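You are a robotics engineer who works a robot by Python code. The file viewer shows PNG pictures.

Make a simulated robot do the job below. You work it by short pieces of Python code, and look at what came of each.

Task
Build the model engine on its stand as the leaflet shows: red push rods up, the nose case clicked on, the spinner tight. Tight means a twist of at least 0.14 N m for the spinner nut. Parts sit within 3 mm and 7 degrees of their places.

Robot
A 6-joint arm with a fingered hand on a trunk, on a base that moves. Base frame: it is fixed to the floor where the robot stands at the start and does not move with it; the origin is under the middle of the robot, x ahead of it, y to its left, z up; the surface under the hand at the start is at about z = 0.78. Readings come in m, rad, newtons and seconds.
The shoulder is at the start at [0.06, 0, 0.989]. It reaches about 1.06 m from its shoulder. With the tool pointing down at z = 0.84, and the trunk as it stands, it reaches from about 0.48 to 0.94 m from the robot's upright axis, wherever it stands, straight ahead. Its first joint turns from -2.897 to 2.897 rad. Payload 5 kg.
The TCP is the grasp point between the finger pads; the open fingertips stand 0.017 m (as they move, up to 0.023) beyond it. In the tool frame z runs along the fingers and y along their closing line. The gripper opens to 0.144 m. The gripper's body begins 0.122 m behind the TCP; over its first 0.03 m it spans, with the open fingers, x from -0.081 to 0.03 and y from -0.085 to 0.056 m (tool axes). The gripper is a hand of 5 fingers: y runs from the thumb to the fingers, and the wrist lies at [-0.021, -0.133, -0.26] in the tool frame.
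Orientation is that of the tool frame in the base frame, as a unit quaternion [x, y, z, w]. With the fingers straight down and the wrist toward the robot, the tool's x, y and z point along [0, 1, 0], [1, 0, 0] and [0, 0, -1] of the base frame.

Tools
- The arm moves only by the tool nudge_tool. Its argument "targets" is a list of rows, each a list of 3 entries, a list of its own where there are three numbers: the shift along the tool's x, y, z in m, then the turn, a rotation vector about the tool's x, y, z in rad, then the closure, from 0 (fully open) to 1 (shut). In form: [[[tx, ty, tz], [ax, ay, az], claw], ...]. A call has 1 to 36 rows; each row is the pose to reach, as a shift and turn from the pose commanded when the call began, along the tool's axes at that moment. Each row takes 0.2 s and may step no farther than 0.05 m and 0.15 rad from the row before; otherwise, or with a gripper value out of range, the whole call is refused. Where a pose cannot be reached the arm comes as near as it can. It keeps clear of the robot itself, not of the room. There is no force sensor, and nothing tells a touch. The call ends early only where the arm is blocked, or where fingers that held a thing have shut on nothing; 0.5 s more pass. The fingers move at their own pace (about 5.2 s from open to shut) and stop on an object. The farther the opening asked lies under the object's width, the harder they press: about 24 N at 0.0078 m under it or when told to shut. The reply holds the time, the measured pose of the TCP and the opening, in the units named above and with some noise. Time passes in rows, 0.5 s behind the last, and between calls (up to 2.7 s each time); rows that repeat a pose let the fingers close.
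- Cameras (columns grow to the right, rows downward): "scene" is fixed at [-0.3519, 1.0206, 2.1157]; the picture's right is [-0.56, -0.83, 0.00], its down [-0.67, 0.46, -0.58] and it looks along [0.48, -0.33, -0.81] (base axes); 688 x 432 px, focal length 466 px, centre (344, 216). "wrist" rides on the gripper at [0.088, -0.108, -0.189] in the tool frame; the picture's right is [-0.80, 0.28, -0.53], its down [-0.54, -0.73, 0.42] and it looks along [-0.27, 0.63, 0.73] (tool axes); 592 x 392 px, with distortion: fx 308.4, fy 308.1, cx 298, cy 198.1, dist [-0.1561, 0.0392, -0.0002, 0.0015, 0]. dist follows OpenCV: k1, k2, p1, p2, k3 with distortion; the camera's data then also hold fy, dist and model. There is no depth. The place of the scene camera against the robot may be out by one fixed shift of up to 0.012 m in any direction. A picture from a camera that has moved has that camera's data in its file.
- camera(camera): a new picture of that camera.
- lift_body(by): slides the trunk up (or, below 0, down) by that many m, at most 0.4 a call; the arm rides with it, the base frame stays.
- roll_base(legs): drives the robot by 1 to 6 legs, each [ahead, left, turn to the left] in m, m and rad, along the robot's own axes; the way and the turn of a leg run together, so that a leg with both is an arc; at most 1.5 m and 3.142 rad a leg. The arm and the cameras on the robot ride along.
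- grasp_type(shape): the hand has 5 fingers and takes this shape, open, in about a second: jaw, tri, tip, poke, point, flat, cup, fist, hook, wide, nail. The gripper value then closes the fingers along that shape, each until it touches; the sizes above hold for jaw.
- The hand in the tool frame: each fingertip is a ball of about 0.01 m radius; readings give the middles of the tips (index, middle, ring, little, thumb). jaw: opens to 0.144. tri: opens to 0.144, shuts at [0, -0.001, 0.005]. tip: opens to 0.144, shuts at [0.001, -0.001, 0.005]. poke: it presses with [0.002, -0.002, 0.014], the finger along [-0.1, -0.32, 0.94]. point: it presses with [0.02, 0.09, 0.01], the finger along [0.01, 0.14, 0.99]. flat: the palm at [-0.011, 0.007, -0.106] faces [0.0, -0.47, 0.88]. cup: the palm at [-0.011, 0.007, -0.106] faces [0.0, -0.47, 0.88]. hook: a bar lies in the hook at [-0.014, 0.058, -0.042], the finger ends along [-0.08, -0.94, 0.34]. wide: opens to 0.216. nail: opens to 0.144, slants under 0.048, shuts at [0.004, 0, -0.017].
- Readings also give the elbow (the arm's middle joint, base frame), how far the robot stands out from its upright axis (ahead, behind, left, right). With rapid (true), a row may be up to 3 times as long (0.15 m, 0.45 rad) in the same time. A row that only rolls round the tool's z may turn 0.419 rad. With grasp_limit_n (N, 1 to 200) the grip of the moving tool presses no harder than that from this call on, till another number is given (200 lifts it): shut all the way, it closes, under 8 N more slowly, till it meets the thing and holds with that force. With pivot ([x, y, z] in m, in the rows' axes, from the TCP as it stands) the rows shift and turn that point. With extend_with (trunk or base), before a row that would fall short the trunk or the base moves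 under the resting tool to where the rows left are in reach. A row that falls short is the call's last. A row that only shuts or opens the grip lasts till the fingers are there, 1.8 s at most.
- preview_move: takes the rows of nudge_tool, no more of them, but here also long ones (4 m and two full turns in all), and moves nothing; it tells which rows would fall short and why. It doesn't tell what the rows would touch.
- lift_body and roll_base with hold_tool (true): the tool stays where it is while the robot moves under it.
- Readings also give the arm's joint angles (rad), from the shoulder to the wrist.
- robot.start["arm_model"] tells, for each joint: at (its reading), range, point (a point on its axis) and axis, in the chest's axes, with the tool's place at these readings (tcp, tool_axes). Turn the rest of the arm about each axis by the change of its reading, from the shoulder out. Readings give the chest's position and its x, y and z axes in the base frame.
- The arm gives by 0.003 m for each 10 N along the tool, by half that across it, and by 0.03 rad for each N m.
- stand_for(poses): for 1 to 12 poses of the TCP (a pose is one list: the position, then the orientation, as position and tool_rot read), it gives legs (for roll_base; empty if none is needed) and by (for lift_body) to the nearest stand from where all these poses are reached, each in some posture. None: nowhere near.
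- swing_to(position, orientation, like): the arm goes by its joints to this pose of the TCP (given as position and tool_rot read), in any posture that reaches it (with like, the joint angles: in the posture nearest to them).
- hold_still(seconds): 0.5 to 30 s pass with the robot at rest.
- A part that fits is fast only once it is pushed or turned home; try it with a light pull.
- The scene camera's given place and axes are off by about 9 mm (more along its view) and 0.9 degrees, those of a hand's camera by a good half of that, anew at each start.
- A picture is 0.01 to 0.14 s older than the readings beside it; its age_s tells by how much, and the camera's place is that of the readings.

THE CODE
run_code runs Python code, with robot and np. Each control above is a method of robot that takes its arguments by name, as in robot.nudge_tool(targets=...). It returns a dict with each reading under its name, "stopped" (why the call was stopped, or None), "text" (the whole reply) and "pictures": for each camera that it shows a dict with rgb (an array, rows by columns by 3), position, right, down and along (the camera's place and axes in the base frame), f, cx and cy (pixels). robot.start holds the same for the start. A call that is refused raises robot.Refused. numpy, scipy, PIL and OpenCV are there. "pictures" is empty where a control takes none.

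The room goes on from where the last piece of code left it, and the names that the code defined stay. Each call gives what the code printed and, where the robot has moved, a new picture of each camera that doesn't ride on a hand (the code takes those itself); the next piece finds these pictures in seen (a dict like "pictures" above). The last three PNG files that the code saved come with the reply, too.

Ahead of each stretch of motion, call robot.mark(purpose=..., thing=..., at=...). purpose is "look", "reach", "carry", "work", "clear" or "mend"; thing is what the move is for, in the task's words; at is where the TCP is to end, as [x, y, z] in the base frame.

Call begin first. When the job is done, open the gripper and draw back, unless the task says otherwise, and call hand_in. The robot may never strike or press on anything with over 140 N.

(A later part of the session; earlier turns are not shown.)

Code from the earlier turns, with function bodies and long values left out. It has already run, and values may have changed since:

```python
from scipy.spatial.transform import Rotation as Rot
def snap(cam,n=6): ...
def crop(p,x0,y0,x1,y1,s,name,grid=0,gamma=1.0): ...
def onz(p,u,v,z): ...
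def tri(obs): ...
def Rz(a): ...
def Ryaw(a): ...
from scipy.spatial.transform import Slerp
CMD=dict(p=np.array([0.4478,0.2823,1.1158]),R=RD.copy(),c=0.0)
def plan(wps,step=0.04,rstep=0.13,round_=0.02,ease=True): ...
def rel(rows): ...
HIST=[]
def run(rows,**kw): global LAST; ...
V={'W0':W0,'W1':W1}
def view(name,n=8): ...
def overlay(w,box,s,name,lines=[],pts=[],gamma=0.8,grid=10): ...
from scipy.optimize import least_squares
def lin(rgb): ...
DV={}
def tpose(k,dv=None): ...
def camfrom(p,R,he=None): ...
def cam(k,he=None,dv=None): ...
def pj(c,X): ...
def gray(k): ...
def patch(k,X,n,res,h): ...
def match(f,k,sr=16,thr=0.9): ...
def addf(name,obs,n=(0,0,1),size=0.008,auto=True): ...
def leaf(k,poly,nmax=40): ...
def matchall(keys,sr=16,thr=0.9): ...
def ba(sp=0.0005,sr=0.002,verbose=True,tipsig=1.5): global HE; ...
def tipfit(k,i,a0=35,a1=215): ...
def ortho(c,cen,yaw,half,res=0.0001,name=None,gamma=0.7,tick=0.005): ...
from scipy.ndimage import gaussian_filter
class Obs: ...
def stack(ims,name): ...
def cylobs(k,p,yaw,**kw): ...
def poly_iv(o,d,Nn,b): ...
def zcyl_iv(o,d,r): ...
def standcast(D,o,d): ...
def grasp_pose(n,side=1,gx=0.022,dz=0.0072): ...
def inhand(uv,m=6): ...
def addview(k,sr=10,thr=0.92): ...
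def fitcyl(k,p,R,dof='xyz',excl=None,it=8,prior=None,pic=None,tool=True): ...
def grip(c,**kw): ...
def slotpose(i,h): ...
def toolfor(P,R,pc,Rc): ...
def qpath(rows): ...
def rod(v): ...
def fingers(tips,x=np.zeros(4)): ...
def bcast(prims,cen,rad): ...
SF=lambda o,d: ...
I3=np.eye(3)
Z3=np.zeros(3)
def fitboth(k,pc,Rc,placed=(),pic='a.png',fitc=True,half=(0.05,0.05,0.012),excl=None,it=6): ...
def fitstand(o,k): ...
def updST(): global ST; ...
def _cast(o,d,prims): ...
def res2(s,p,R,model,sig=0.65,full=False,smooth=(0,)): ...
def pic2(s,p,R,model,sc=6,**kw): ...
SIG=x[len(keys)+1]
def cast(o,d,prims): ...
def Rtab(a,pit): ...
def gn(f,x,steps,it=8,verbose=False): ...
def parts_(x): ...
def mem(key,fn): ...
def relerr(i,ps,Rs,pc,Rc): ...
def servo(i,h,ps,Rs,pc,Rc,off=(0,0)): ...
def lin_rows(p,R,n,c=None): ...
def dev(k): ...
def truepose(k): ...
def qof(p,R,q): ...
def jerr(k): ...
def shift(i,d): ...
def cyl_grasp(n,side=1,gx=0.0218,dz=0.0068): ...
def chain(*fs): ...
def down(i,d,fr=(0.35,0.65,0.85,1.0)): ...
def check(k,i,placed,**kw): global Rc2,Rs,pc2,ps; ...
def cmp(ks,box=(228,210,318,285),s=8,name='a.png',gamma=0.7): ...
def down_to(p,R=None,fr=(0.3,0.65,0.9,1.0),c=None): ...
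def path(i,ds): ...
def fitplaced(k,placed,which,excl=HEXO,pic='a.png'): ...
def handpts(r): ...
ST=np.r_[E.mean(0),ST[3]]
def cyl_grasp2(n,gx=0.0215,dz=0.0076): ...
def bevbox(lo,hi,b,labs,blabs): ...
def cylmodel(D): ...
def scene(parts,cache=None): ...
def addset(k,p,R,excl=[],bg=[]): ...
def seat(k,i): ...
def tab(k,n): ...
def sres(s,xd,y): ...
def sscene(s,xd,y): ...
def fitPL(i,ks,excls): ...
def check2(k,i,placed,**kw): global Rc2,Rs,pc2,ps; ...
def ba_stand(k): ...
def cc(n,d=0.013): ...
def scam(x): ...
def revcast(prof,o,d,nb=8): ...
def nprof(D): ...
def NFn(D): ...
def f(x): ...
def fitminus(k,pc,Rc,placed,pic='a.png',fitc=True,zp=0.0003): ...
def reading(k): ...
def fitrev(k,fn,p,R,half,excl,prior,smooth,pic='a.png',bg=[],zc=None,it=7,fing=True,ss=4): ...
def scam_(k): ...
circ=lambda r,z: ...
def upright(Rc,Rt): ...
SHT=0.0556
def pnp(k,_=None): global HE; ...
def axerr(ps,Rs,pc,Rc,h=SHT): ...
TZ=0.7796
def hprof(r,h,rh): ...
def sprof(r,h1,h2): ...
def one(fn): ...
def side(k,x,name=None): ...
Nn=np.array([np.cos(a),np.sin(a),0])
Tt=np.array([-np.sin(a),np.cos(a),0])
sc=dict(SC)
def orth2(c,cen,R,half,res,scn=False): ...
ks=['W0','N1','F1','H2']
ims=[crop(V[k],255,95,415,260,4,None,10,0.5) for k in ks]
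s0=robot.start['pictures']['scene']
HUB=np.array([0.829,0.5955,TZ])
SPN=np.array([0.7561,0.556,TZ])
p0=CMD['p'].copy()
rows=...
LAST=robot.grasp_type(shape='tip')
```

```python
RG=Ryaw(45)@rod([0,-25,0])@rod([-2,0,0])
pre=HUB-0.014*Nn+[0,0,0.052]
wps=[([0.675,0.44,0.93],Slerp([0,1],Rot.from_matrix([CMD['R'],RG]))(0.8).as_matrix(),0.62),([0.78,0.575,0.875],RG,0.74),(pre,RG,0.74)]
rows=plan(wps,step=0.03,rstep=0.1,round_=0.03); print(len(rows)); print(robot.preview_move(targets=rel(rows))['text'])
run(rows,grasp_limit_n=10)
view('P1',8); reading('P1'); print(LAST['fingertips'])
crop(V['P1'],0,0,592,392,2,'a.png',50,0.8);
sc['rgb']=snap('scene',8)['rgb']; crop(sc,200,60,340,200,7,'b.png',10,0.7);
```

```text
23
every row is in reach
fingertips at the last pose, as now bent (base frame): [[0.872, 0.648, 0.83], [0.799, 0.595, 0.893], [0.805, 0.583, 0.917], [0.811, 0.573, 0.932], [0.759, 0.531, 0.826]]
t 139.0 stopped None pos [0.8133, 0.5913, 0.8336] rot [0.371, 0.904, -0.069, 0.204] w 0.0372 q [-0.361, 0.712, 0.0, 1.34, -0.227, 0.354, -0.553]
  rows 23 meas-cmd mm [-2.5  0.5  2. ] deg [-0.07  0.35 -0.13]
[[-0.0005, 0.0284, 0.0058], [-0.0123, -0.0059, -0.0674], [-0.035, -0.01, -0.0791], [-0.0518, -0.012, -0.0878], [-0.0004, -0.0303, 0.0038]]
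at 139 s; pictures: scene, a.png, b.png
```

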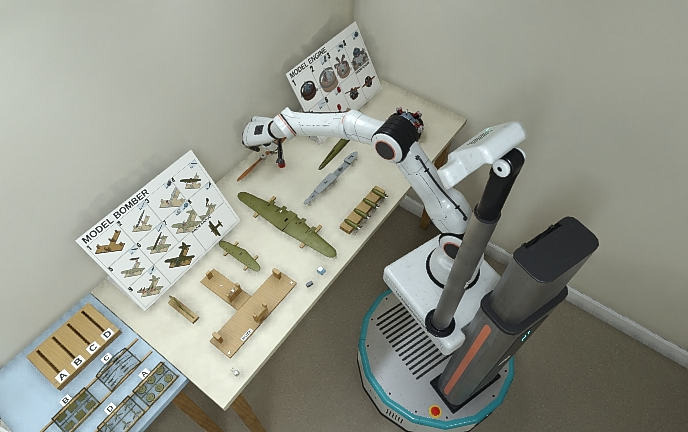

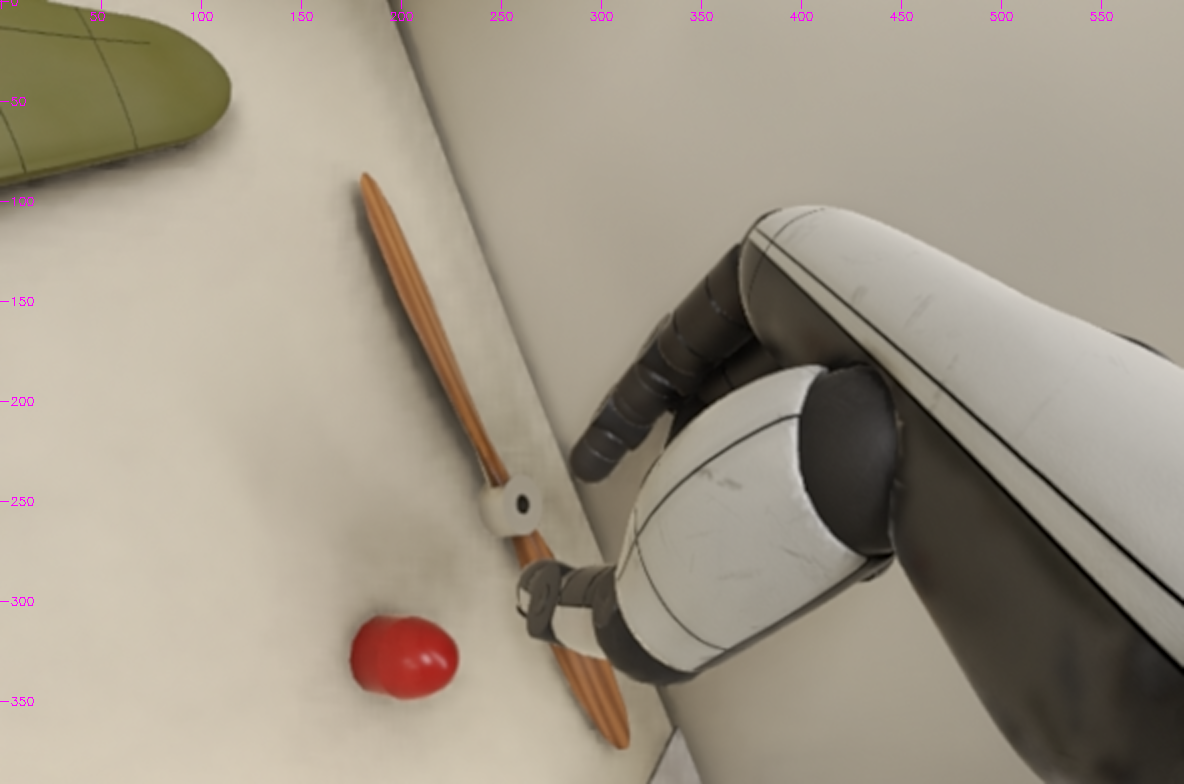

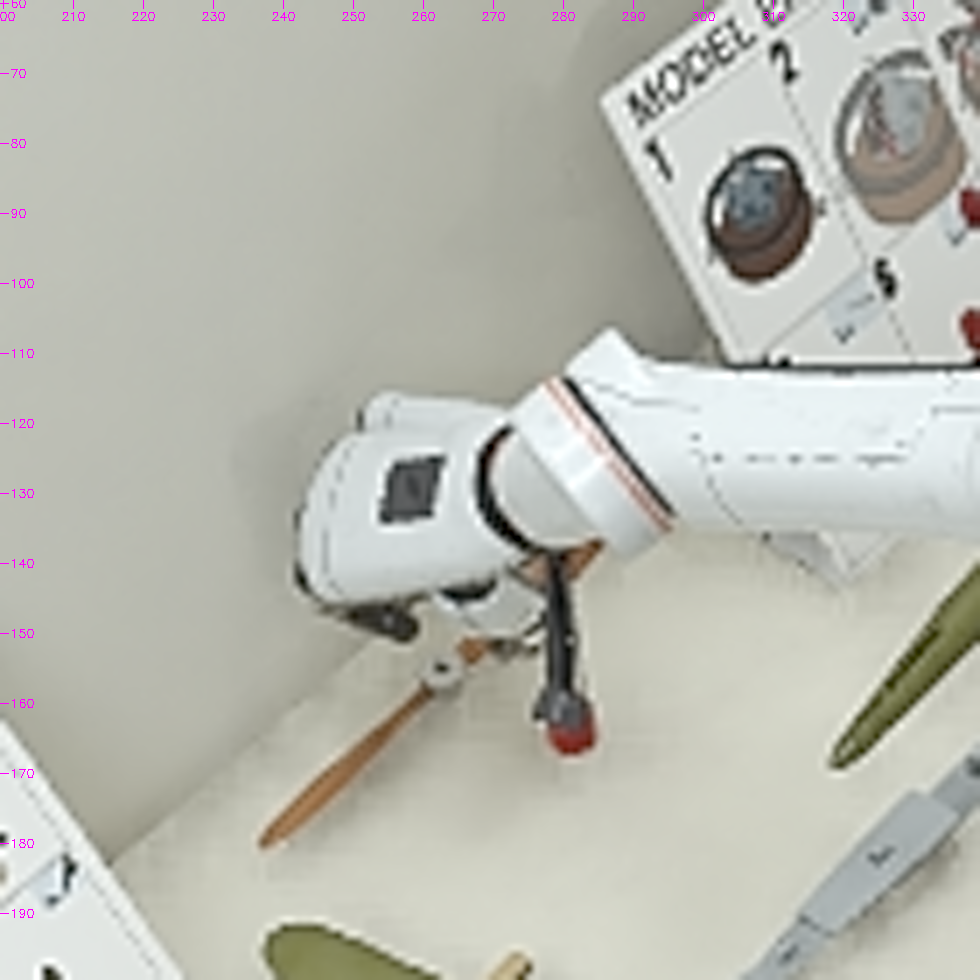

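```python
k='P1'; c=cam(k)
ex=[[(236,215),(250,215),(257,238),(253,244),(244,244)],[(255,267),(266,264),(285,290),(260,300)]]
o=Obs(k,HUB+[0,0,0.007],(0.017,0.017,0.009),0,ss=4,bgs=10,excl=ex)
mk=lambda x:scene([(0,np.array([x[0],x[1],TZ]),I3,lambda o_,d:revcast(hprof(*x[2:]),o_,d,1))])
x,e,sd=gn(lambda x:o.res(Z3,I3,mk(x),SIG,smooth=(0,1)),[0.829,0.5955,13,13.5,4.6],[0.0005,0.0005,0.5,1,0.3],10); xh=x
print(k,x,e,sd); ims=[o.pic(Z3,I3,mk(x),6,sig=SIG,smooth=(0,1))]
o=Obs(k,SPN+[0,0,0.017],(0.018,0.018,0.02),0,ss=4,bgs=10)
mk=lambda x:scene([(0,np.array([x[0],x[1],TZ]),I3,one(lambda o_,d:revcast(sprof(*x[2:]),o_,d,1)))])
x,e,sd=gn(lambda x:o.res(Z3,I3,mk(x),SIG,smooth=(0,1)),[0.756,0.556,13.3,14,21],[0.0005,0.0005,0.5,2,2],10)
print(k,x,e,sd); ims.append(o.pic(Z3,I3,mk(x),4,sig=SIG,smooth=(0,1)))
stack(ims,'a.png')
stack([np.hstack([crop(V[k],225,225,295,290,9,None,10,0.9),crop(V[k],168,295,238,360,9,None,10,0.6)])],'b.png')
obs=[(cam(kk),*pj(cam(kk),np.array([a,b,TZ+h/1000]))) for kk,a,b,h in [('F1',0.8306,0.5948,12.54),('F2',0.8294,0.5956,13.26),('F3',0.8292,0.5955,12.84),('P1',xh[0],xh[1],xh[3]),('P1',xh[0],xh[1],xh[3])]]
print(tri(obs)); print(tpose('P1')[0],CMD['p'])
for u,v in [(203,30),(240,130),(275,218)]: X=onz(c,u,v,TZ); print(X@Nn,X@Tt)
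print(onz(c,182.3,86.5,0.7866),onz(c,311.5,373.5,0.7866))
```

```text
P1 [ 0.8297  0.5946 13.1717 13.3273  4.5623] 0.008703048844086271 [0.0003 0.0001 0.1354 0.277  0.0315]
P1 [ 0.7562  0.5547 13.3676 14.4286 21.1733] 0.008979419377792393 [0.0001 0.     0.0423 0.376  0.4072]
(array([0.8308, 0.5946, 0.7916]), [array([-0. ,  0.2]), array([ 0.2, -0.1]), array([ 0.3, -0.7]), array([-0.4, -0.2]), array([-0.4, -0.2])])
[0.8136 0.5906 0.833 ] [0.8158 0.5908 0.8316]
1.0316348888716587 0.48696868872529375
1.0308765634076695 0.38757997544444506
1.0321350083767864 0.29422862748520434
[0.774  0.7332 0.7866] [0.8816 0.4563 0.7866]
at 139 s; pictures: a.png, b.png
```

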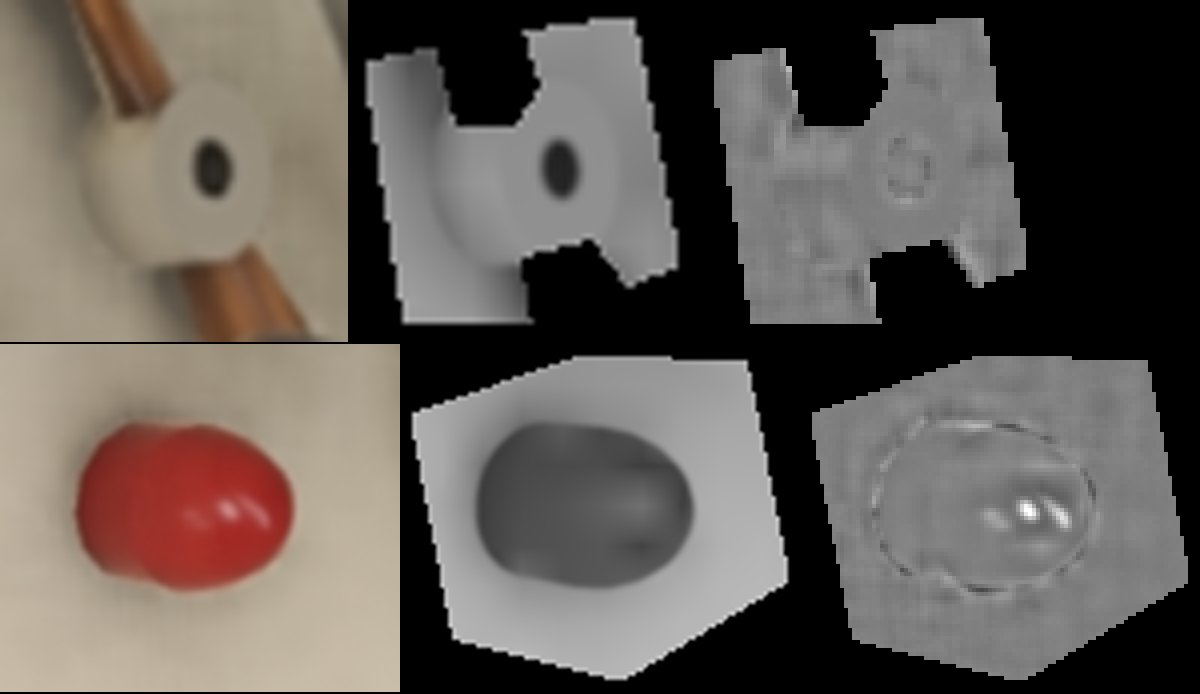

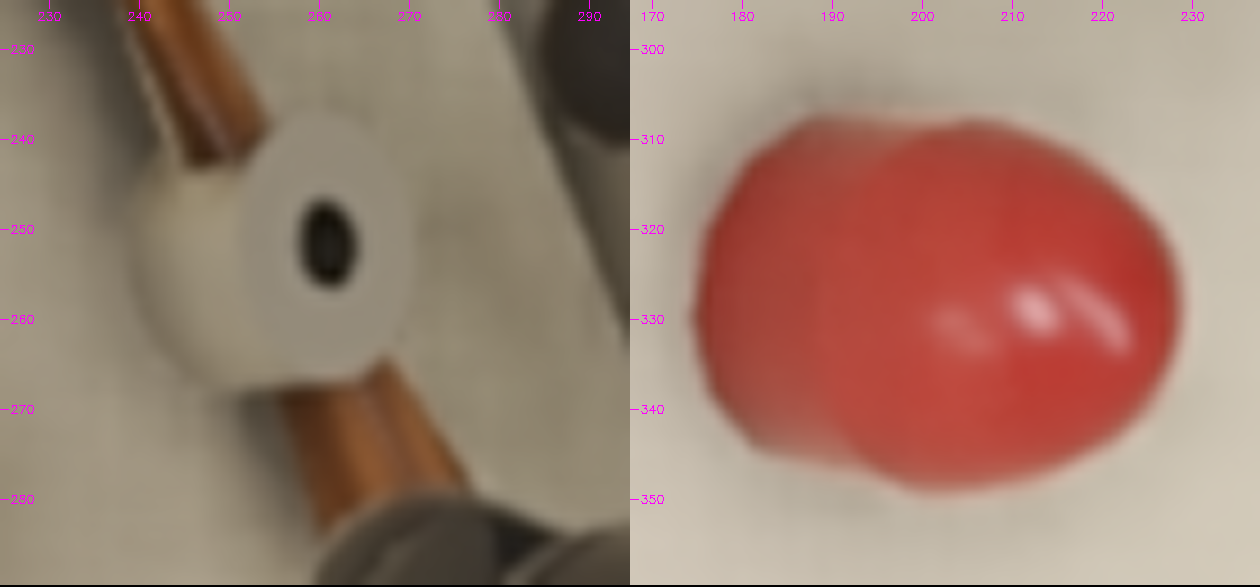

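```python
HUB=np.array([0.8297,0.5947,TZ]); mid=np.array([-0.0004,-0.001,0.0048])
pg=HUB+[0,0,0.0125]-RG@mid; print(pg)
robot.mark(purpose='reach',thing='propeller',at=pg.round(4).tolist())
run(down_to(pg,fr=(0.08,0.25,0.45,0.65,0.82,0.94,1.0),c=0.76))
view('P2',8); print(reading('P2')[0],LAST['fingertips'])
k='P2'; c=cam(k); tp,tR=tpose(k); print([tp+tR@LAST['fingertips'][i] for i in (0,4)])
an=np.linspace(0,2*np.pi,40); ring=lambda C,r:C+r*np.c_[np.cos(an),np.sin(an),0*an]
overlay(V[k],(230,200,330,320),8,'a.png',lines=[(pj(c,ring(HUB+[0,0,0.0133],0.0131)),(0,255,0)),(pj(c,ring(HUB+[0,0,0.0133],0.0046)),(0,255,0))])
crop(V[k],0,0,592,392,2,'b.png',50,0.8);
```

```text
[0.8286 0.597  0.7963]
t 140.9 stopped None pos [0.8296, 0.5966, 0.7974] rot [0.371, 0.904, -0.07, 0.203] w 0.0362 q [-0.365, 0.803, 0.0, 1.276, -0.244, 0.328, -0.52]
  rows 7 meas-cmd mm [ 1.  -0.4  1.1] deg [-0.13  0.49 -0.16]
[0.8285 0.597  0.7979] [[0.0, 0.029, 0.0061], [-0.0123, -0.0059, -0.0674], [-0.035, -0.01, -0.0791], [-0.0518, -0.012, -0.0878], [-0.0007, -0.0289, 0.0046]]
[array([0.8507, 0.616 , 0.7931]), array([0.8101, 0.5746, 0.7934])]
at 141 s; pictures: scene, a.png, b.png
```

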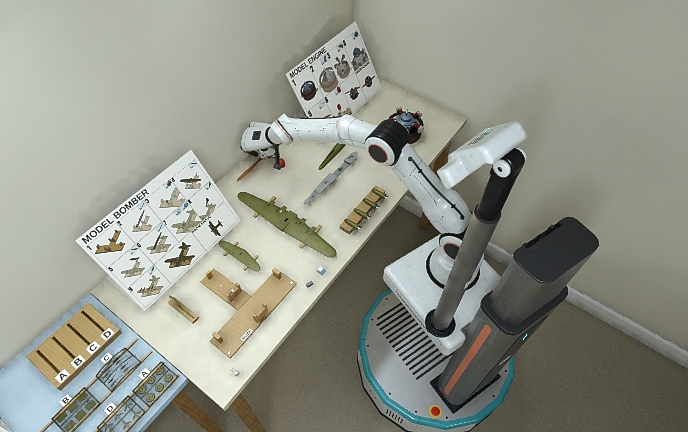

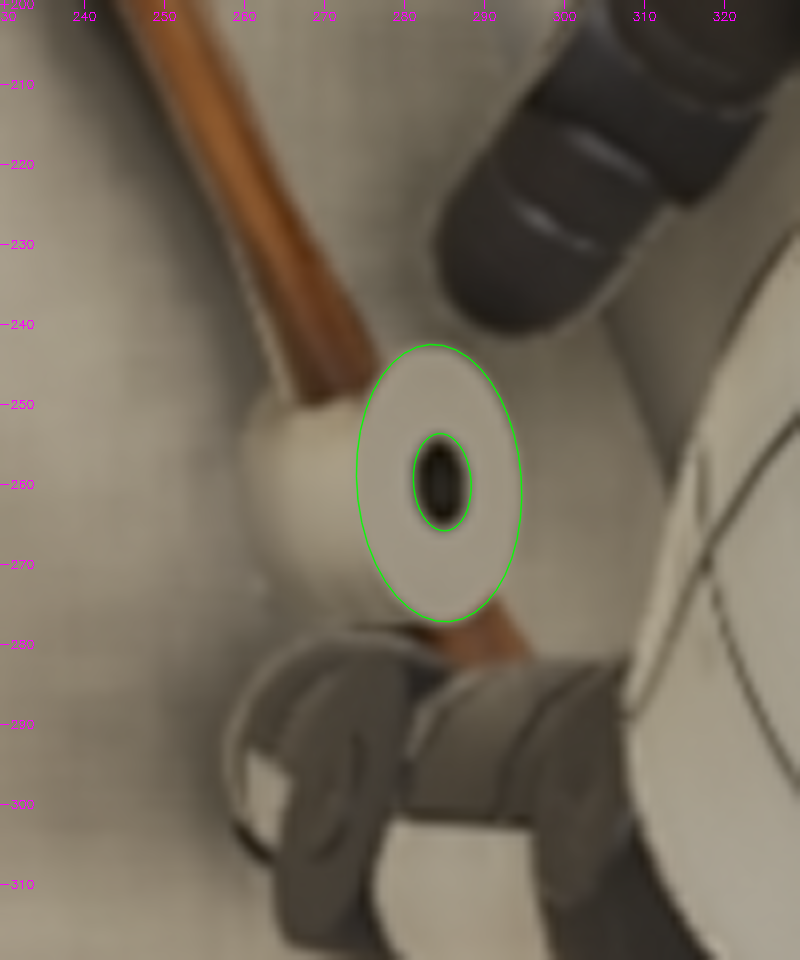

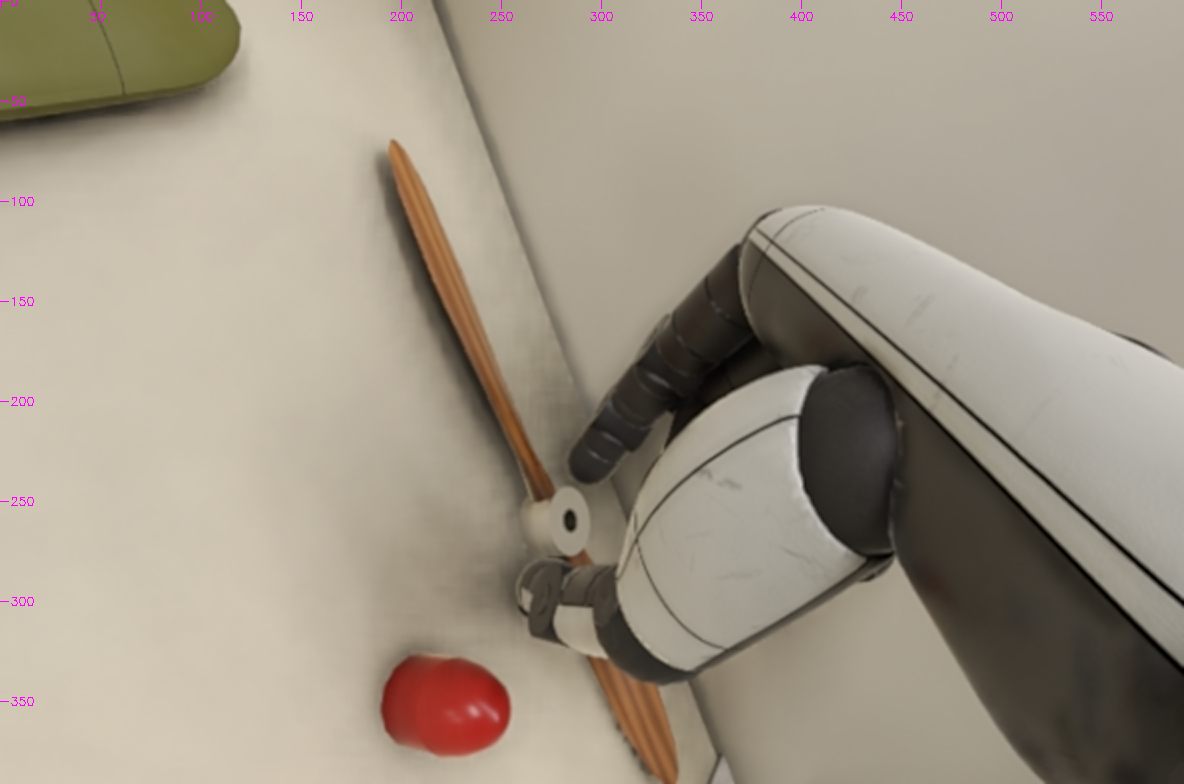

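```python
p=CMD['p']+[-0.0002,0,-0.0012]
run([(p,RG,0.78),(p,RG,1.0),(p,RG,1.0)],grasp_limit_n=8)
view('P3',8); print(reading('P3')[0],LAST['fingertips'])
k='P3'; c=cam(k); tp,tR=tpose(k); print([tp+tR@LAST['fingertips'][i] for i in (0,4)])
overlay(V[k],(230,200,330,320),8,'a.png',lines=[(pj(c,ring(HUB+[0,0,0.0133],0.0131)),(0,255,0)),(pj(c,ring(HUB+[0,0,0.0133],0.0046)),(0,255,0))])
cmp(['P2','P3'],box=(150,40,360,392),s=2,name='b.png')
```

```text
t 142.2 stopped None pos [0.8274, 0.597, 0.7981] rot [0.37, 0.903, -0.071, 0.205] w 0.0281 q [-0.365, 0.801, 0.0, 1.283, -0.248, 0.323, -0.517]
  rows 3 meas-cmd mm [-1.  0.  3.] deg [-0.35  0.31 -0.11]
[0.827  0.5971 0.7969] [[0.0005, 0.02, 0.0057], [-0.0121, -0.0051, -0.0807], [-0.0358, -0.008, -0.0908], [-0.0525, -0.0087, -0.0982], [-0.0012, -0.0229, 0.0028]]
[array([0.8425, 0.6101, 0.792 ]), array([0.8127, 0.5791, 0.7943])]
at 142 s; pictures: scene, a.png, b.png
```

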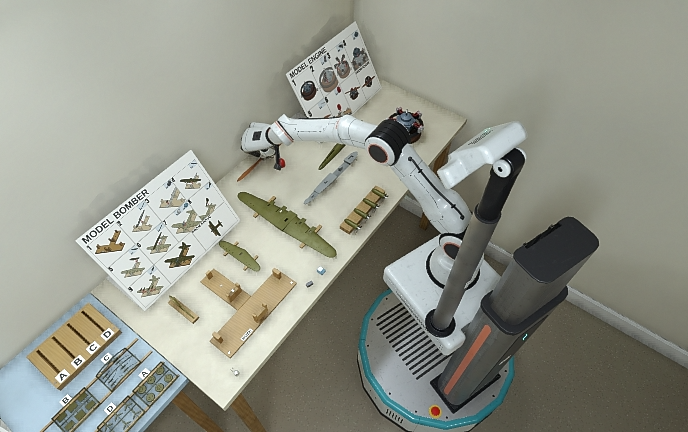

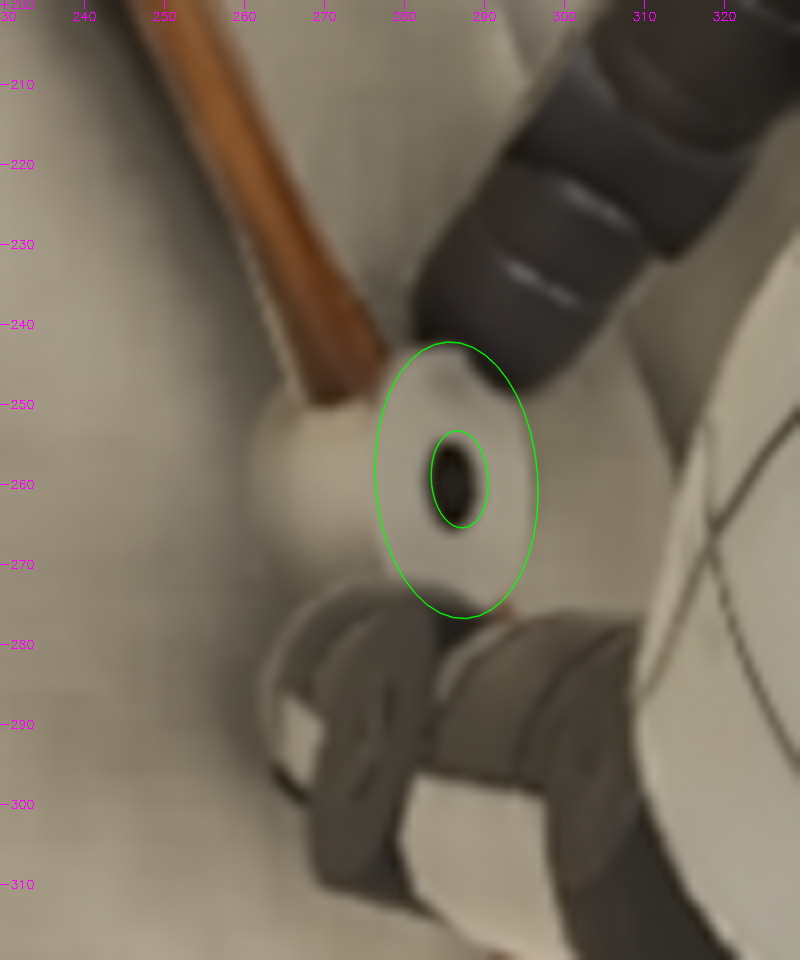

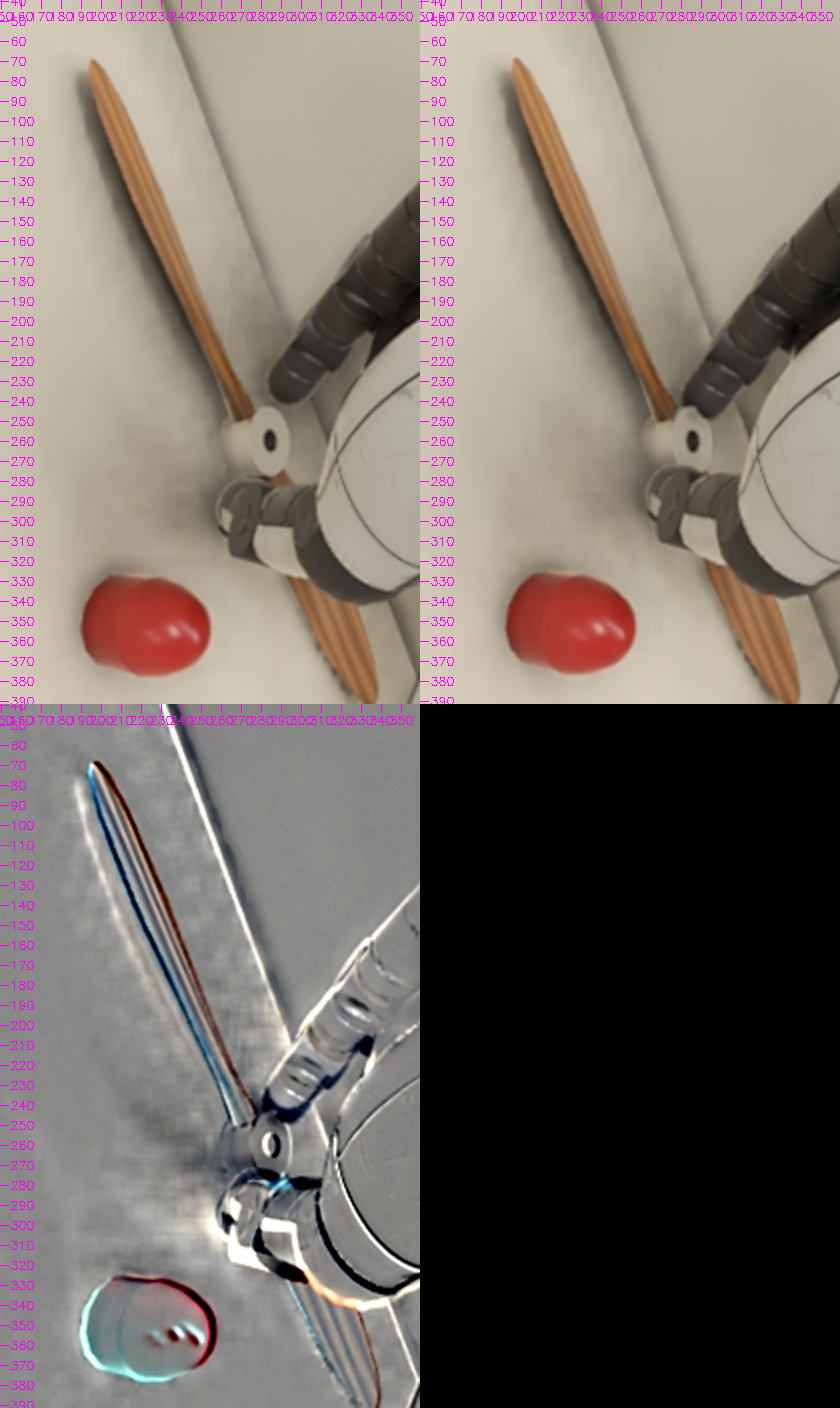

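```python
robot.mark(purpose='carry',thing='propeller',at=[0.6395,0.0604,0.889])
p0=CMD['p'].copy()
rows=[(p0+[0,0,z]-n*Nn,RG,1.0) for z,n in [(0.002,0),(0.005,0),(0.010,0),(0.018,0.001),(0.027,0.004),(0.036,0.008),(0.042,0.011),(0.045,0.012)]]
run(rows)
view('P4',8); print(reading('P4')[0],LAST['fingertips'])
cmp(['P3','P4'],box=(250,225,320,295),s=8,name='a.png')
stack([np.hstack([crop(V[k],150,40,360,392,2,None,50) for k in('P3','P4')]+[crop(np.clip(128+2*(V['P4']['rgb']-V['P3']['rgb']),0,255),150,40,360,392,2,None)])],'b.png')
```

```text
t 144.1 stopped None pos [0.8151, 0.5919, 0.8404] rot [0.37, 0.904, -0.068, 0.204] w 0.0263 q [-0.363, 0.709, 0.0, 1.328, -0.225, 0.372, -0.562]
  rows 8 meas-cmd mm [-2.  -1.1  0.3] deg [ 0.01  0.31 -0.  ]
[0.8142 0.5924 0.8406] [[0.0012, 0.0211, 0.0046], [-0.0123, -0.0055, -0.0777], [-0.0363, -0.008, -0.088], [-0.0514, -0.0106, -0.0955], [-0.0015, -0.0235, 0.004]]
at 144 s; pictures: scene, a.png, b.png
```

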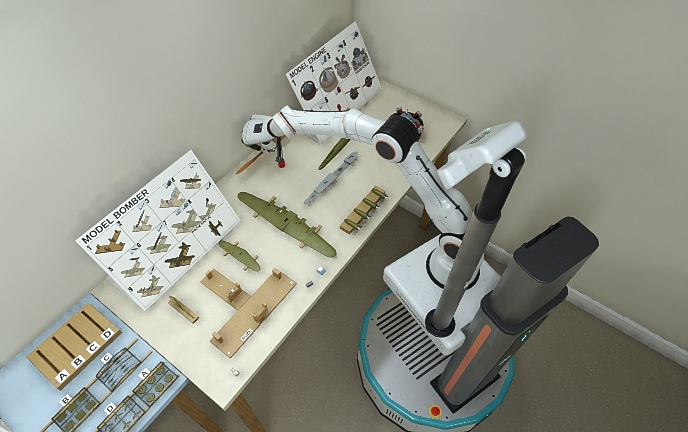

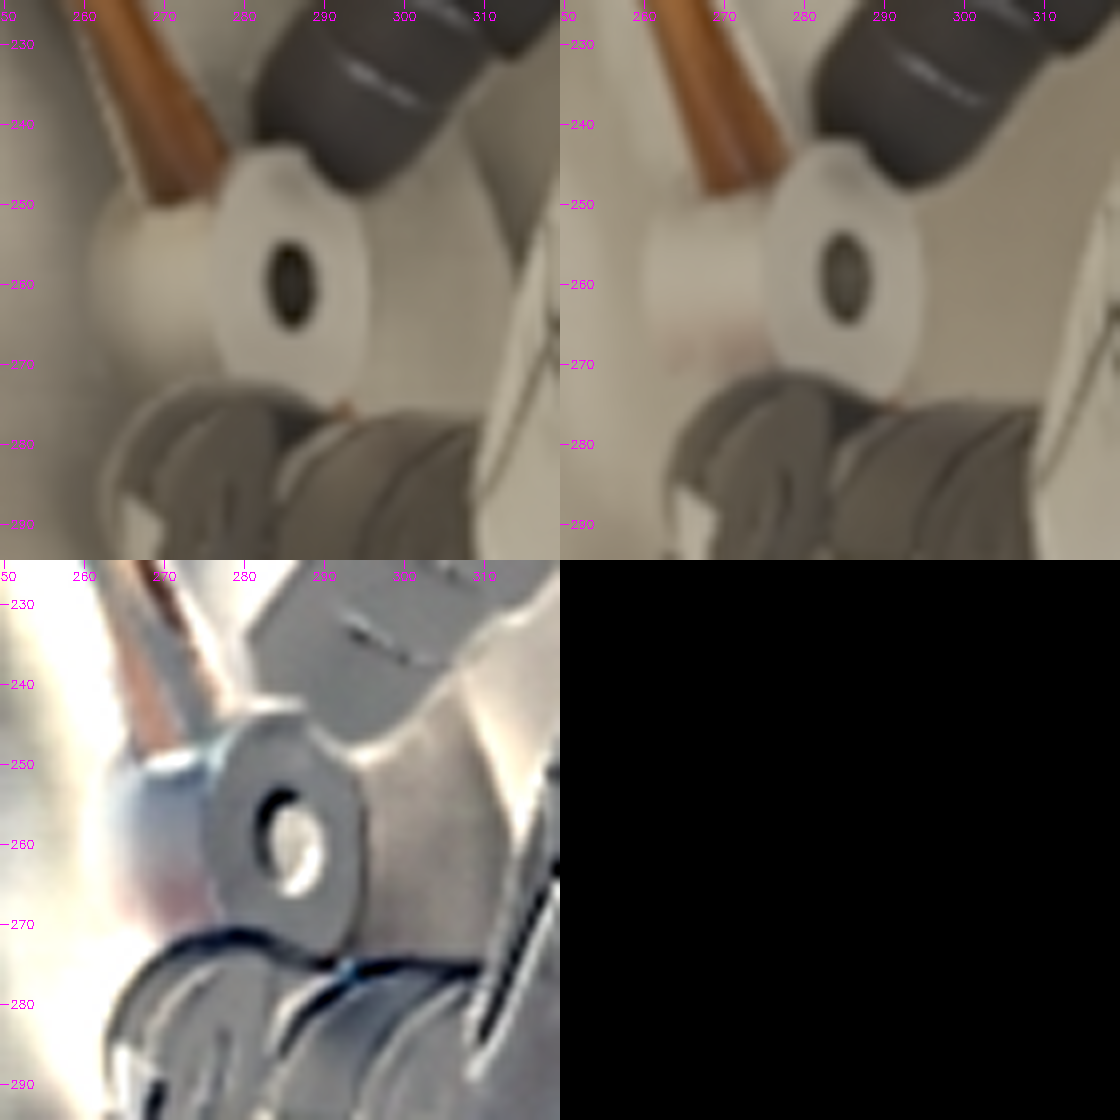

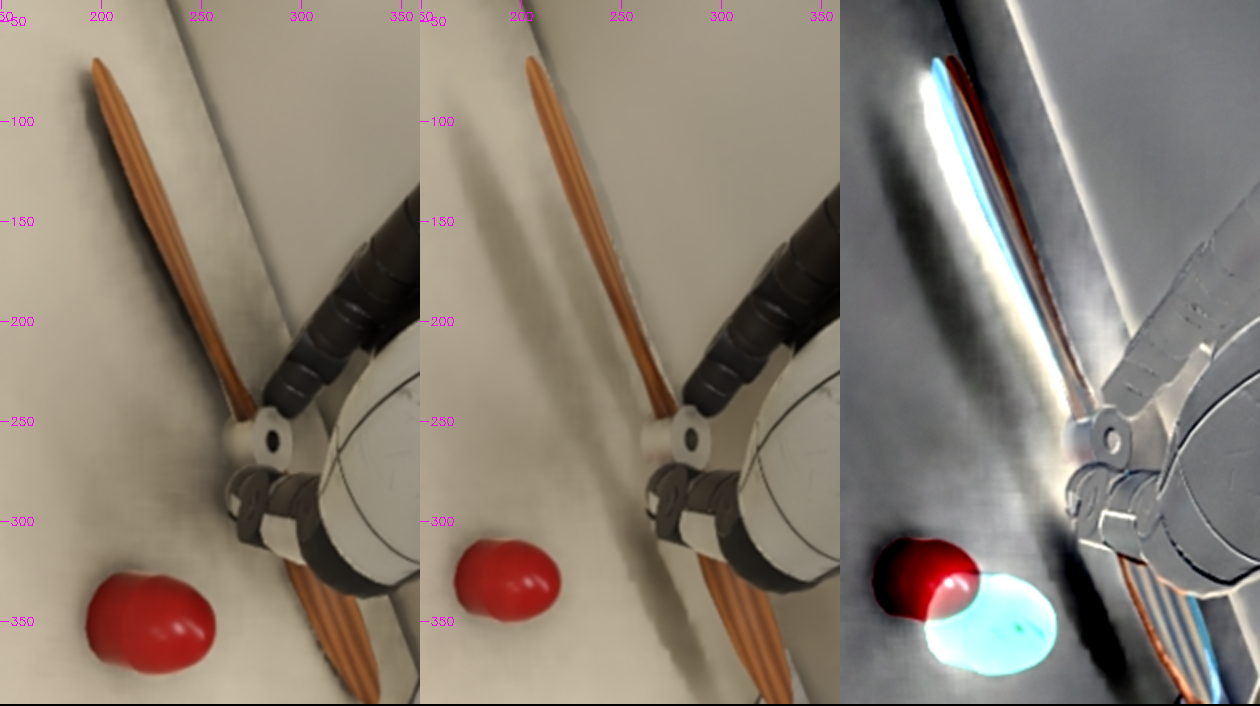

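```python
tp,tR=tpose('P3'); ph0=tR.T@(HUB-tp); Rh0=tR.T@Rz(111.2); print(ph0)
RG2=Rz(-0.5)@RG
pe=ST[:3]+[0,0,SHT+0.009]-RG2@ph0+[0,0.0008,0]; print(pe)
robot.mark(purpose='carry',thing='propeller',at=(pe-[0,0,0.0366]).round(4).tolist())
wps=[(0.86*Nn+0.285*Tt+[0,0,0.90],RG,1.0),(0.72*Nn+0.22*Tt+[0,0,0.94],RG,1.0),(np.r_[pe[:2]+0.04*Tt[:2],0.94],RG2,1.0),(pe,RG2,1.0)]
rows=plan(wps,step=0.028,rstep=0.1,round_=0.03); print(len(rows),qpath(rows)[-1]); print(robot.preview_move(targets=rel(rows))['text'])
run(rows)
view('P5',8); print(LAST['fingertips'])
crop(V['P5'],0,0,592,392,2,'a.png',50,0.8);
cmp(['P4','P5'],box=(240,225,320,295),s=7,name='b.png')
```

```text
[ 0.0041 -0.0002  0.0172]
[0.638  0.0612 0.9255]
27 [ 0.6175  0.2796  0.      1.7641  0.6785  0.9145 -2.3655  0.    ]
every row is in reach
fingertips at the last pose, as now bent (base frame): [[0.653, 0.075, 0.921], [0.617, 0.071, 1.001], [0.627, 0.056, 1.02], [0.633, 0.047, 1.034], [0.623, 0.043, 0.922]]
t 150.6 stopped None pos [0.6374, 0.0598, 0.9254] rot [0.375, 0.902, -0.069, 0.204] w 0.0233 q [0.618, 0.281, 0.0, 1.759, 0.672, 0.916, -2.358]
  rows 27 meas-cmd mm [-0.6 -1.4 -0.1] deg [ 0.01  0.27 -0.13]
[[0.0012, 0.0205, 0.0059], [-0.0123, -0.0055, -0.0777], [-0.0363, -0.008, -0.088], [-0.0514, -0.0106, -0.0955], [-0.0015, -0.0235, 0.004]]
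at 151 s; pictures: scene, a.png, b.png
```

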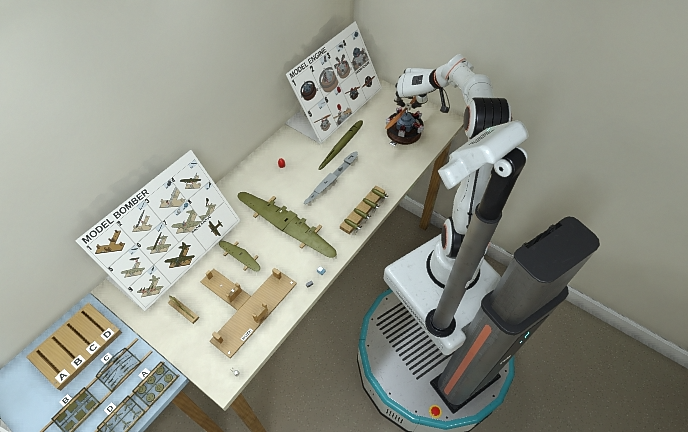

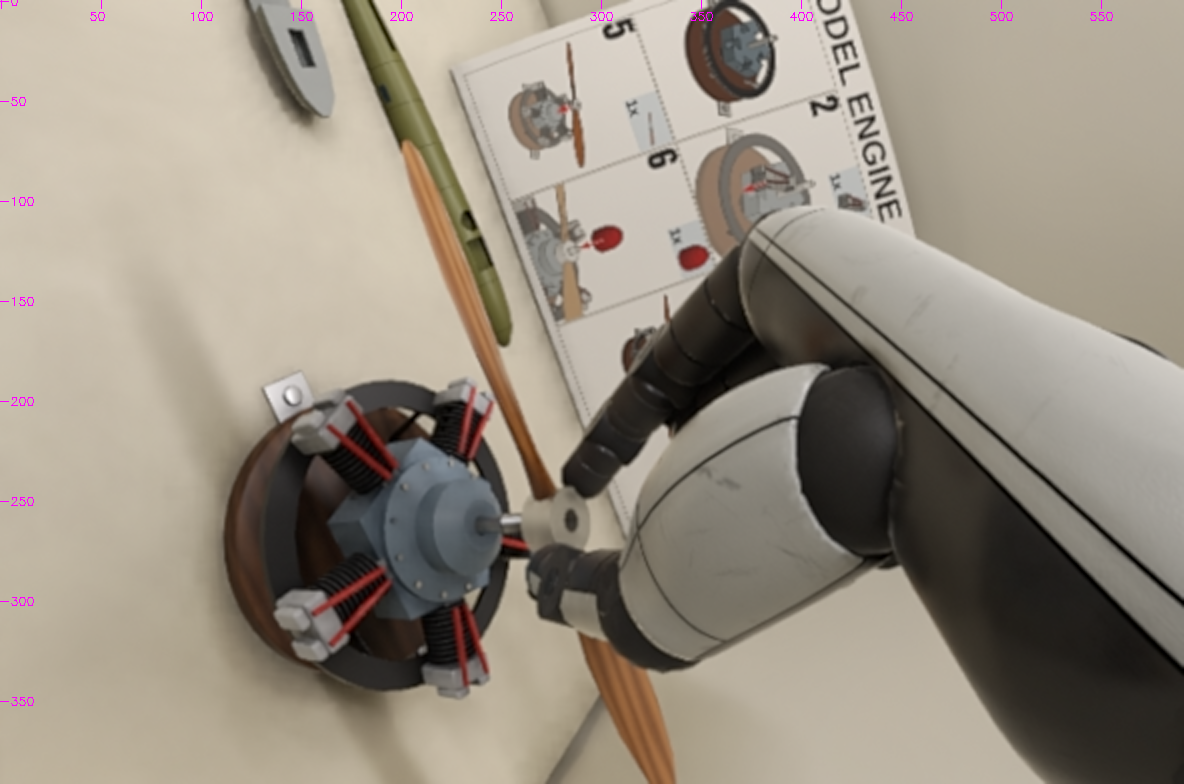

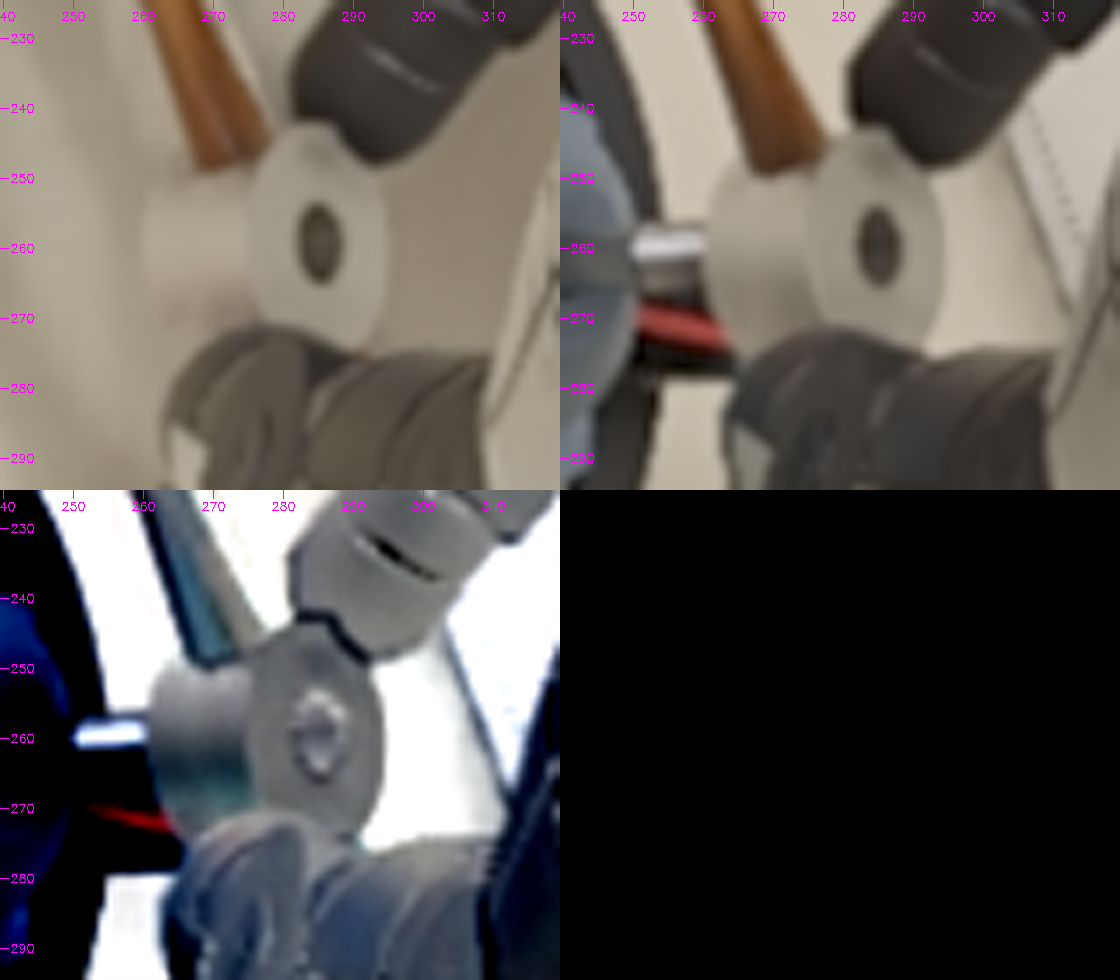

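```python
from scipy.interpolate import PchipInterpolator as PI
from scipy.ndimage import map_coordinates as mc
KN=np.array([14,35,60,90,120,138,145.]); SS=np.arange(20,145,2.5); AN=np.linspace(0,2*np.pi,72,endpoint=False)
B0=np.r_[[11,18,25,26,22,16,9],[30,25,20,16,13,12,12],[8,7,6,5,4,3,2],6.7,148.5]
def sil(B,c,p,R,sg):
    ch,tw,th=[PI(KN,B[7*i:7*i+7])(SS) for i in range(3)]; tw=np.radians(tw)
    a=ch[:,None]/2*np.cos(AN); b=th[:,None]/2*np.sin(AN)
    X=np.stack([sg*SS[:,None]+0*a,sg*(a*np.cos(tw)[:,None]-b*np.sin(tw)[:,None]),B[21]+a*np.sin(tw)[:,None]+b*np.cos(tw)[:,None]],-1)/1000
    uv=pj(c,p+X@R.T); m=uv.mean(1); t=np.gradient(m,axis=0); t/=np.linalg.norm(t,axis=1,keepdims=True); n=np.c_[-t[:,1],t[:,0]]
    d=((uv-m[:,None])*n[:,None]).sum(2); out=[]
    for s in(1,-1):
        w=np.exp(60*(s*d/np.abs(d).max(1,keepdims=True)-1)); out.append(((uv*w[...,None]).sum(1)/w.sum(1)[:,None],s*n))
    return out
def edges(k,B,c,p,R,sr=4):
    im=V[k]['rgb']; out=[]; tt=np.arange(-sr-3,sr+3.01,0.1); Y=lin(im@np.float32([0.2,0.45,0.35]))
    for sg in(1,-1):
        for j,(P,n) in enumerate(sil(B,c,p,R,sg)):
            E=[]
            for q,nn in zip(P,n):
                if not(8<q[0]<584 and 4<q[1]<388) or (inhand(q,0) and not(k[0]=='P' and q[1]<245 and q[0]<278)): continue
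                L=q+tt[:,None]*nn; y=mc(Y,[L[:,1],L[:,0]],order=1); rgb=np.array([mc(im[...,i],[L[:,1],L[:,0]],order=1) for i in range(3)]); o=(rgb[0]-rgb[1])/rgb.sum(0)
                g=-np.gradient(gaussian_filter(o,6)); i=30+g[30:-30].argmax(); g2=np.gradient(gaussian_filter(y,5)); i2=i-10+g2[i-10:i+11].argmax()
                if abs(i2-i)>=10 or o[i-20]<0.06 or o[i+25]>0.045 or np.ptp(y[min(i2+18,len(y)-2):i2+35])>0.25*(y[i2+18]-y[i2-15]) or y[i2+18]<1.3*y[i2-15] or rgb[2,i+25]<0.65*rgb[0,i+25]: continue
                E.append(L[i2])
            out.append(np.array(E).reshape(-1,2))
    return out
def eres(E,B,c,p,R):
    r=[];i=0
    for sg in(1,-1):
        for P,n in sil(B,c,p,R,sg):
            nn=n[len(n)//2]; t=P[-1]-P[0]; t=t-nn*(t@nn); t/=np.linalg.norm(t); r.append(E[i]@nn-np.interp(E[i]@t,P@t,P@nn)); i+=1
    return np.concatenate(r)
ks=['F1','F2','F3','P1','P2','P3']; best=None
for sgn in(1,-1):
    B=B0.copy(); B[7:14]*=sgn; Bp=B.copy(); x=np.r_[B,111.2,np.zeros(3*len(ks))]
    for rep in range(3):
        Es=[edges(k,x[:23],cam(k),HUB+x[24+3*i:27+3*i]/1000,Rz(x[23]),5 if rep==0 else 2) for i,k in enumerate(ks)]
        s=least_squares(lambda x:np.concatenate([eres(Es[i],x[:23],cam(k),HUB+x[24+3*i:27+3*i]/1000,Rz(x[23]))/0.2 for i,k in enumerate(ks)]+[(x[:23]-Bp)/np.r_[[5]*7,[10]*7,[3]*7,0.3,1],x[24:]/0.7]),x,loss='soft_l1',diff_step=None,max_nfev=15); x=s.x
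    print(sgn,len(s.fun),np.median(np.abs(s.fun))*0.2,np.round(x,1))
    if best is None or np.median(np.abs(s.fun))<best[0]: best=(np.median(np.abs(s.fun)),x)
XB=best[1]; BL=XB[:23]
```

```text
1 490 0.09082259256854286 [ 12.1  18.   24.2  25.9  22.3  16.4   9.2  37.7  33.5  29.2  21.7  18.1  16.5  16.6  10.5   6.4   6.4   4.4   4.4   4.6   4.6   6.2 148.5 111.7   0.1   0.7
   0.   -0.5   1.1  -0.1  -0.8   1.2  -0.4  -0.3   0.2  -0.   -0.   -0.3  -0.4  -0.2  -0.2  -1.2]
-1 451 0.14919529543524845 [ 14.6   9.1  24.5  26.9  23.5  18.3  12.1 -34.  -52.  -12.3  15.9  12.7  10.    7.5  12.9  18.3  24.5   4.7   5.7   5.3   3.    5.9 148.5 112.2   0.1   1.5
  -1.4  -0.3   1.3  -1.3  -0.2   1.5  -2.4  -1.4   1.2  -0.   -1.   -0.8  -0.1  -2.8  -0.3   0.2]
at 151 s; pictures: none, as the robot has not moved
```

```python
HH=13.3; HF=lambda o_,d:revcast(hprof(13.1,HH,4.58),o_,d,1)
HEX=[[(255,225),(272,225),(281,246),(276,252),(265,252)],[(256,296),(262,276),(270,270),(280,269),(292,271),(310,271),(310,300)],[(279,230),(279,243),(286,245),(291,251),(300,250),(310,235),(300,220)]]
def fitprop(k,p,R,pr=(0.0006,)*3,extra=[],pic='a.png'):
    tc=camfrom(Z3,I3); o=Obs(k,p+R@[0,0,0.007],(0.015,0.015,0.008),R,ss=4,excl=HEX+extra,bgs=12,camf=lambda:tc)
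    top=p+R@[0,0,HH/1000]
    def pose(x): RR=R@rod(x[3:]); return top+x[:3]-RR@[0,0,HH/1000],RR
    x=np.zeros(6)
    for rep in range(3):
        E=edges(k,BL,tc,*pose(x),7 if rep==0 else 2)
        x=least_squares(lambda x:np.r_[eres(E,BL,tc,*pose(x))/0.2,x[:3]/0.0002,x[3:]/2],x,loss='soft_l1',x_scale=[1e-3]*3+[1]*3).x
    rob=lambda r:r/(1+(r/0.3)**2)**0.25
    x,e,sd=gn(lambda x:np.r_[o.res(Z3,I3,scene([(0,*pose(x),HF)]),SIG,smooth=(0,1)),0.08*rob(eres(E,BL,tc,*pose(x))),0.04*x[:3]/pr],x,[0.0004]*3+[1]*3,7)
    P,RR=pose(x); print(k,'edges',[len(a) for a in E],np.median(np.abs(eres(E,BL,tc,P,RR))).round(2),'d',np.round(x[:3]*1000,2),np.round(x[3:],2),'sd',np.round(sd[:3]*1000,2),np.round(sd[3:],2),'bottom',np.round(P*1000,2))
    if pic: stack([o.pic(Z3,I3,scene([(0,P,RR,HF)]),6,sig=SIG,smooth=(0,1))],pic)
    return P,RR
tp,tR=tpose('P3'); ph0=tR.T@(HUB+[0,0,-0.0006]-tp); Rh0=tR.T@Rz(111.7)
p3,R3=fitprop('P3',ph0,Rh0,pic=None); p4,R4=fitprop('P4',p3,R3,pic='b.png')
SHX=[[(235,240),(256,240),(256,254),(262,254),(263,268),(268,280),(235,285)]]
ph,Rh=fitprop('P5',p4,R4,extra=SHX)
ps,Rs=pnp('P5'); axerr(ps,Rs,ph,Rh); print(DV['P5'])
print('blade dir',np.degrees(np.arctan2(*(Rz(ST[3])@Rs.T@Rh)[1::-1,0])))
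tc=camfrom(Z3,I3); rg=lambda p,R,z,r:pj(tc,p+(np.c_[r*np.cos(an),r*np.sin(an),z+0*an]/1000)@R.T)
overlay(V['P5'],(190,215,310,310),9,'c.png',lines=[(rg(ps,Rs,z,r),(0,255,0)) for z,r in[(55.6,4),(41.6,4),(28,4.6),(28,10.7),(21,20.85),(4.1,32.2)]]+[(rg(ph,Rh,z,r),(255,0,255)) for z,r in[(0,4.6),(0,13.1),(HH,4.6),(HH,13.1)]]);
```

```text
code119:21: RuntimeWarning: invalid value encountered in divide
  L=q+tt[:,None]*nn; y=mc(Y,[L[:,1],L[:,0]],order=1); rgb=np.array([mc(im[...,i],[L[:,1],L[:,0]],order=1) for i in range(3)]); o=(rgb[0]-rgb[1])/rgb.sum(0)
P3 edges [35, 0, 0, 14] 0.07 d [ 0.16 -0.93 -0.18] [-0.3  -0.49  0.71] sd [0.26 0.33 0.62] [0.65 0.68 0.9 ] bottom [ 4.56 -1.08 17.52]
P4 edges [29, 39, 20, 2] 0.24 d [ 0.82  0.39 -0.07] [ 1.35 -0.39 -2.47] sd [0.27 0.36 0.65] [0.5  0.63 0.68] bottom [ 5.57 -0.93 17.36]
P5 edges [2, 25, 20, 14] 0.23 d [-0.18 -0.26  0.32] [-0.21  0.41  0.34] sd [0.26 0.35 0.63] [0.47 0.39 0.44] bottom [ 5.3  -1.18 17.73]
pnp 47 0.032
bore mouth vs shaft (world x,y, up) mm [-1.19 -0.74  7.42] lean deg [ 0.84 -0.35]
[ 0.0002  0.0001 -0.0003  0.0011  0.0027 -0.0002]
blade dir 109.81086781084191
at 151 s; pictures: b.png, a.png, c.png
```

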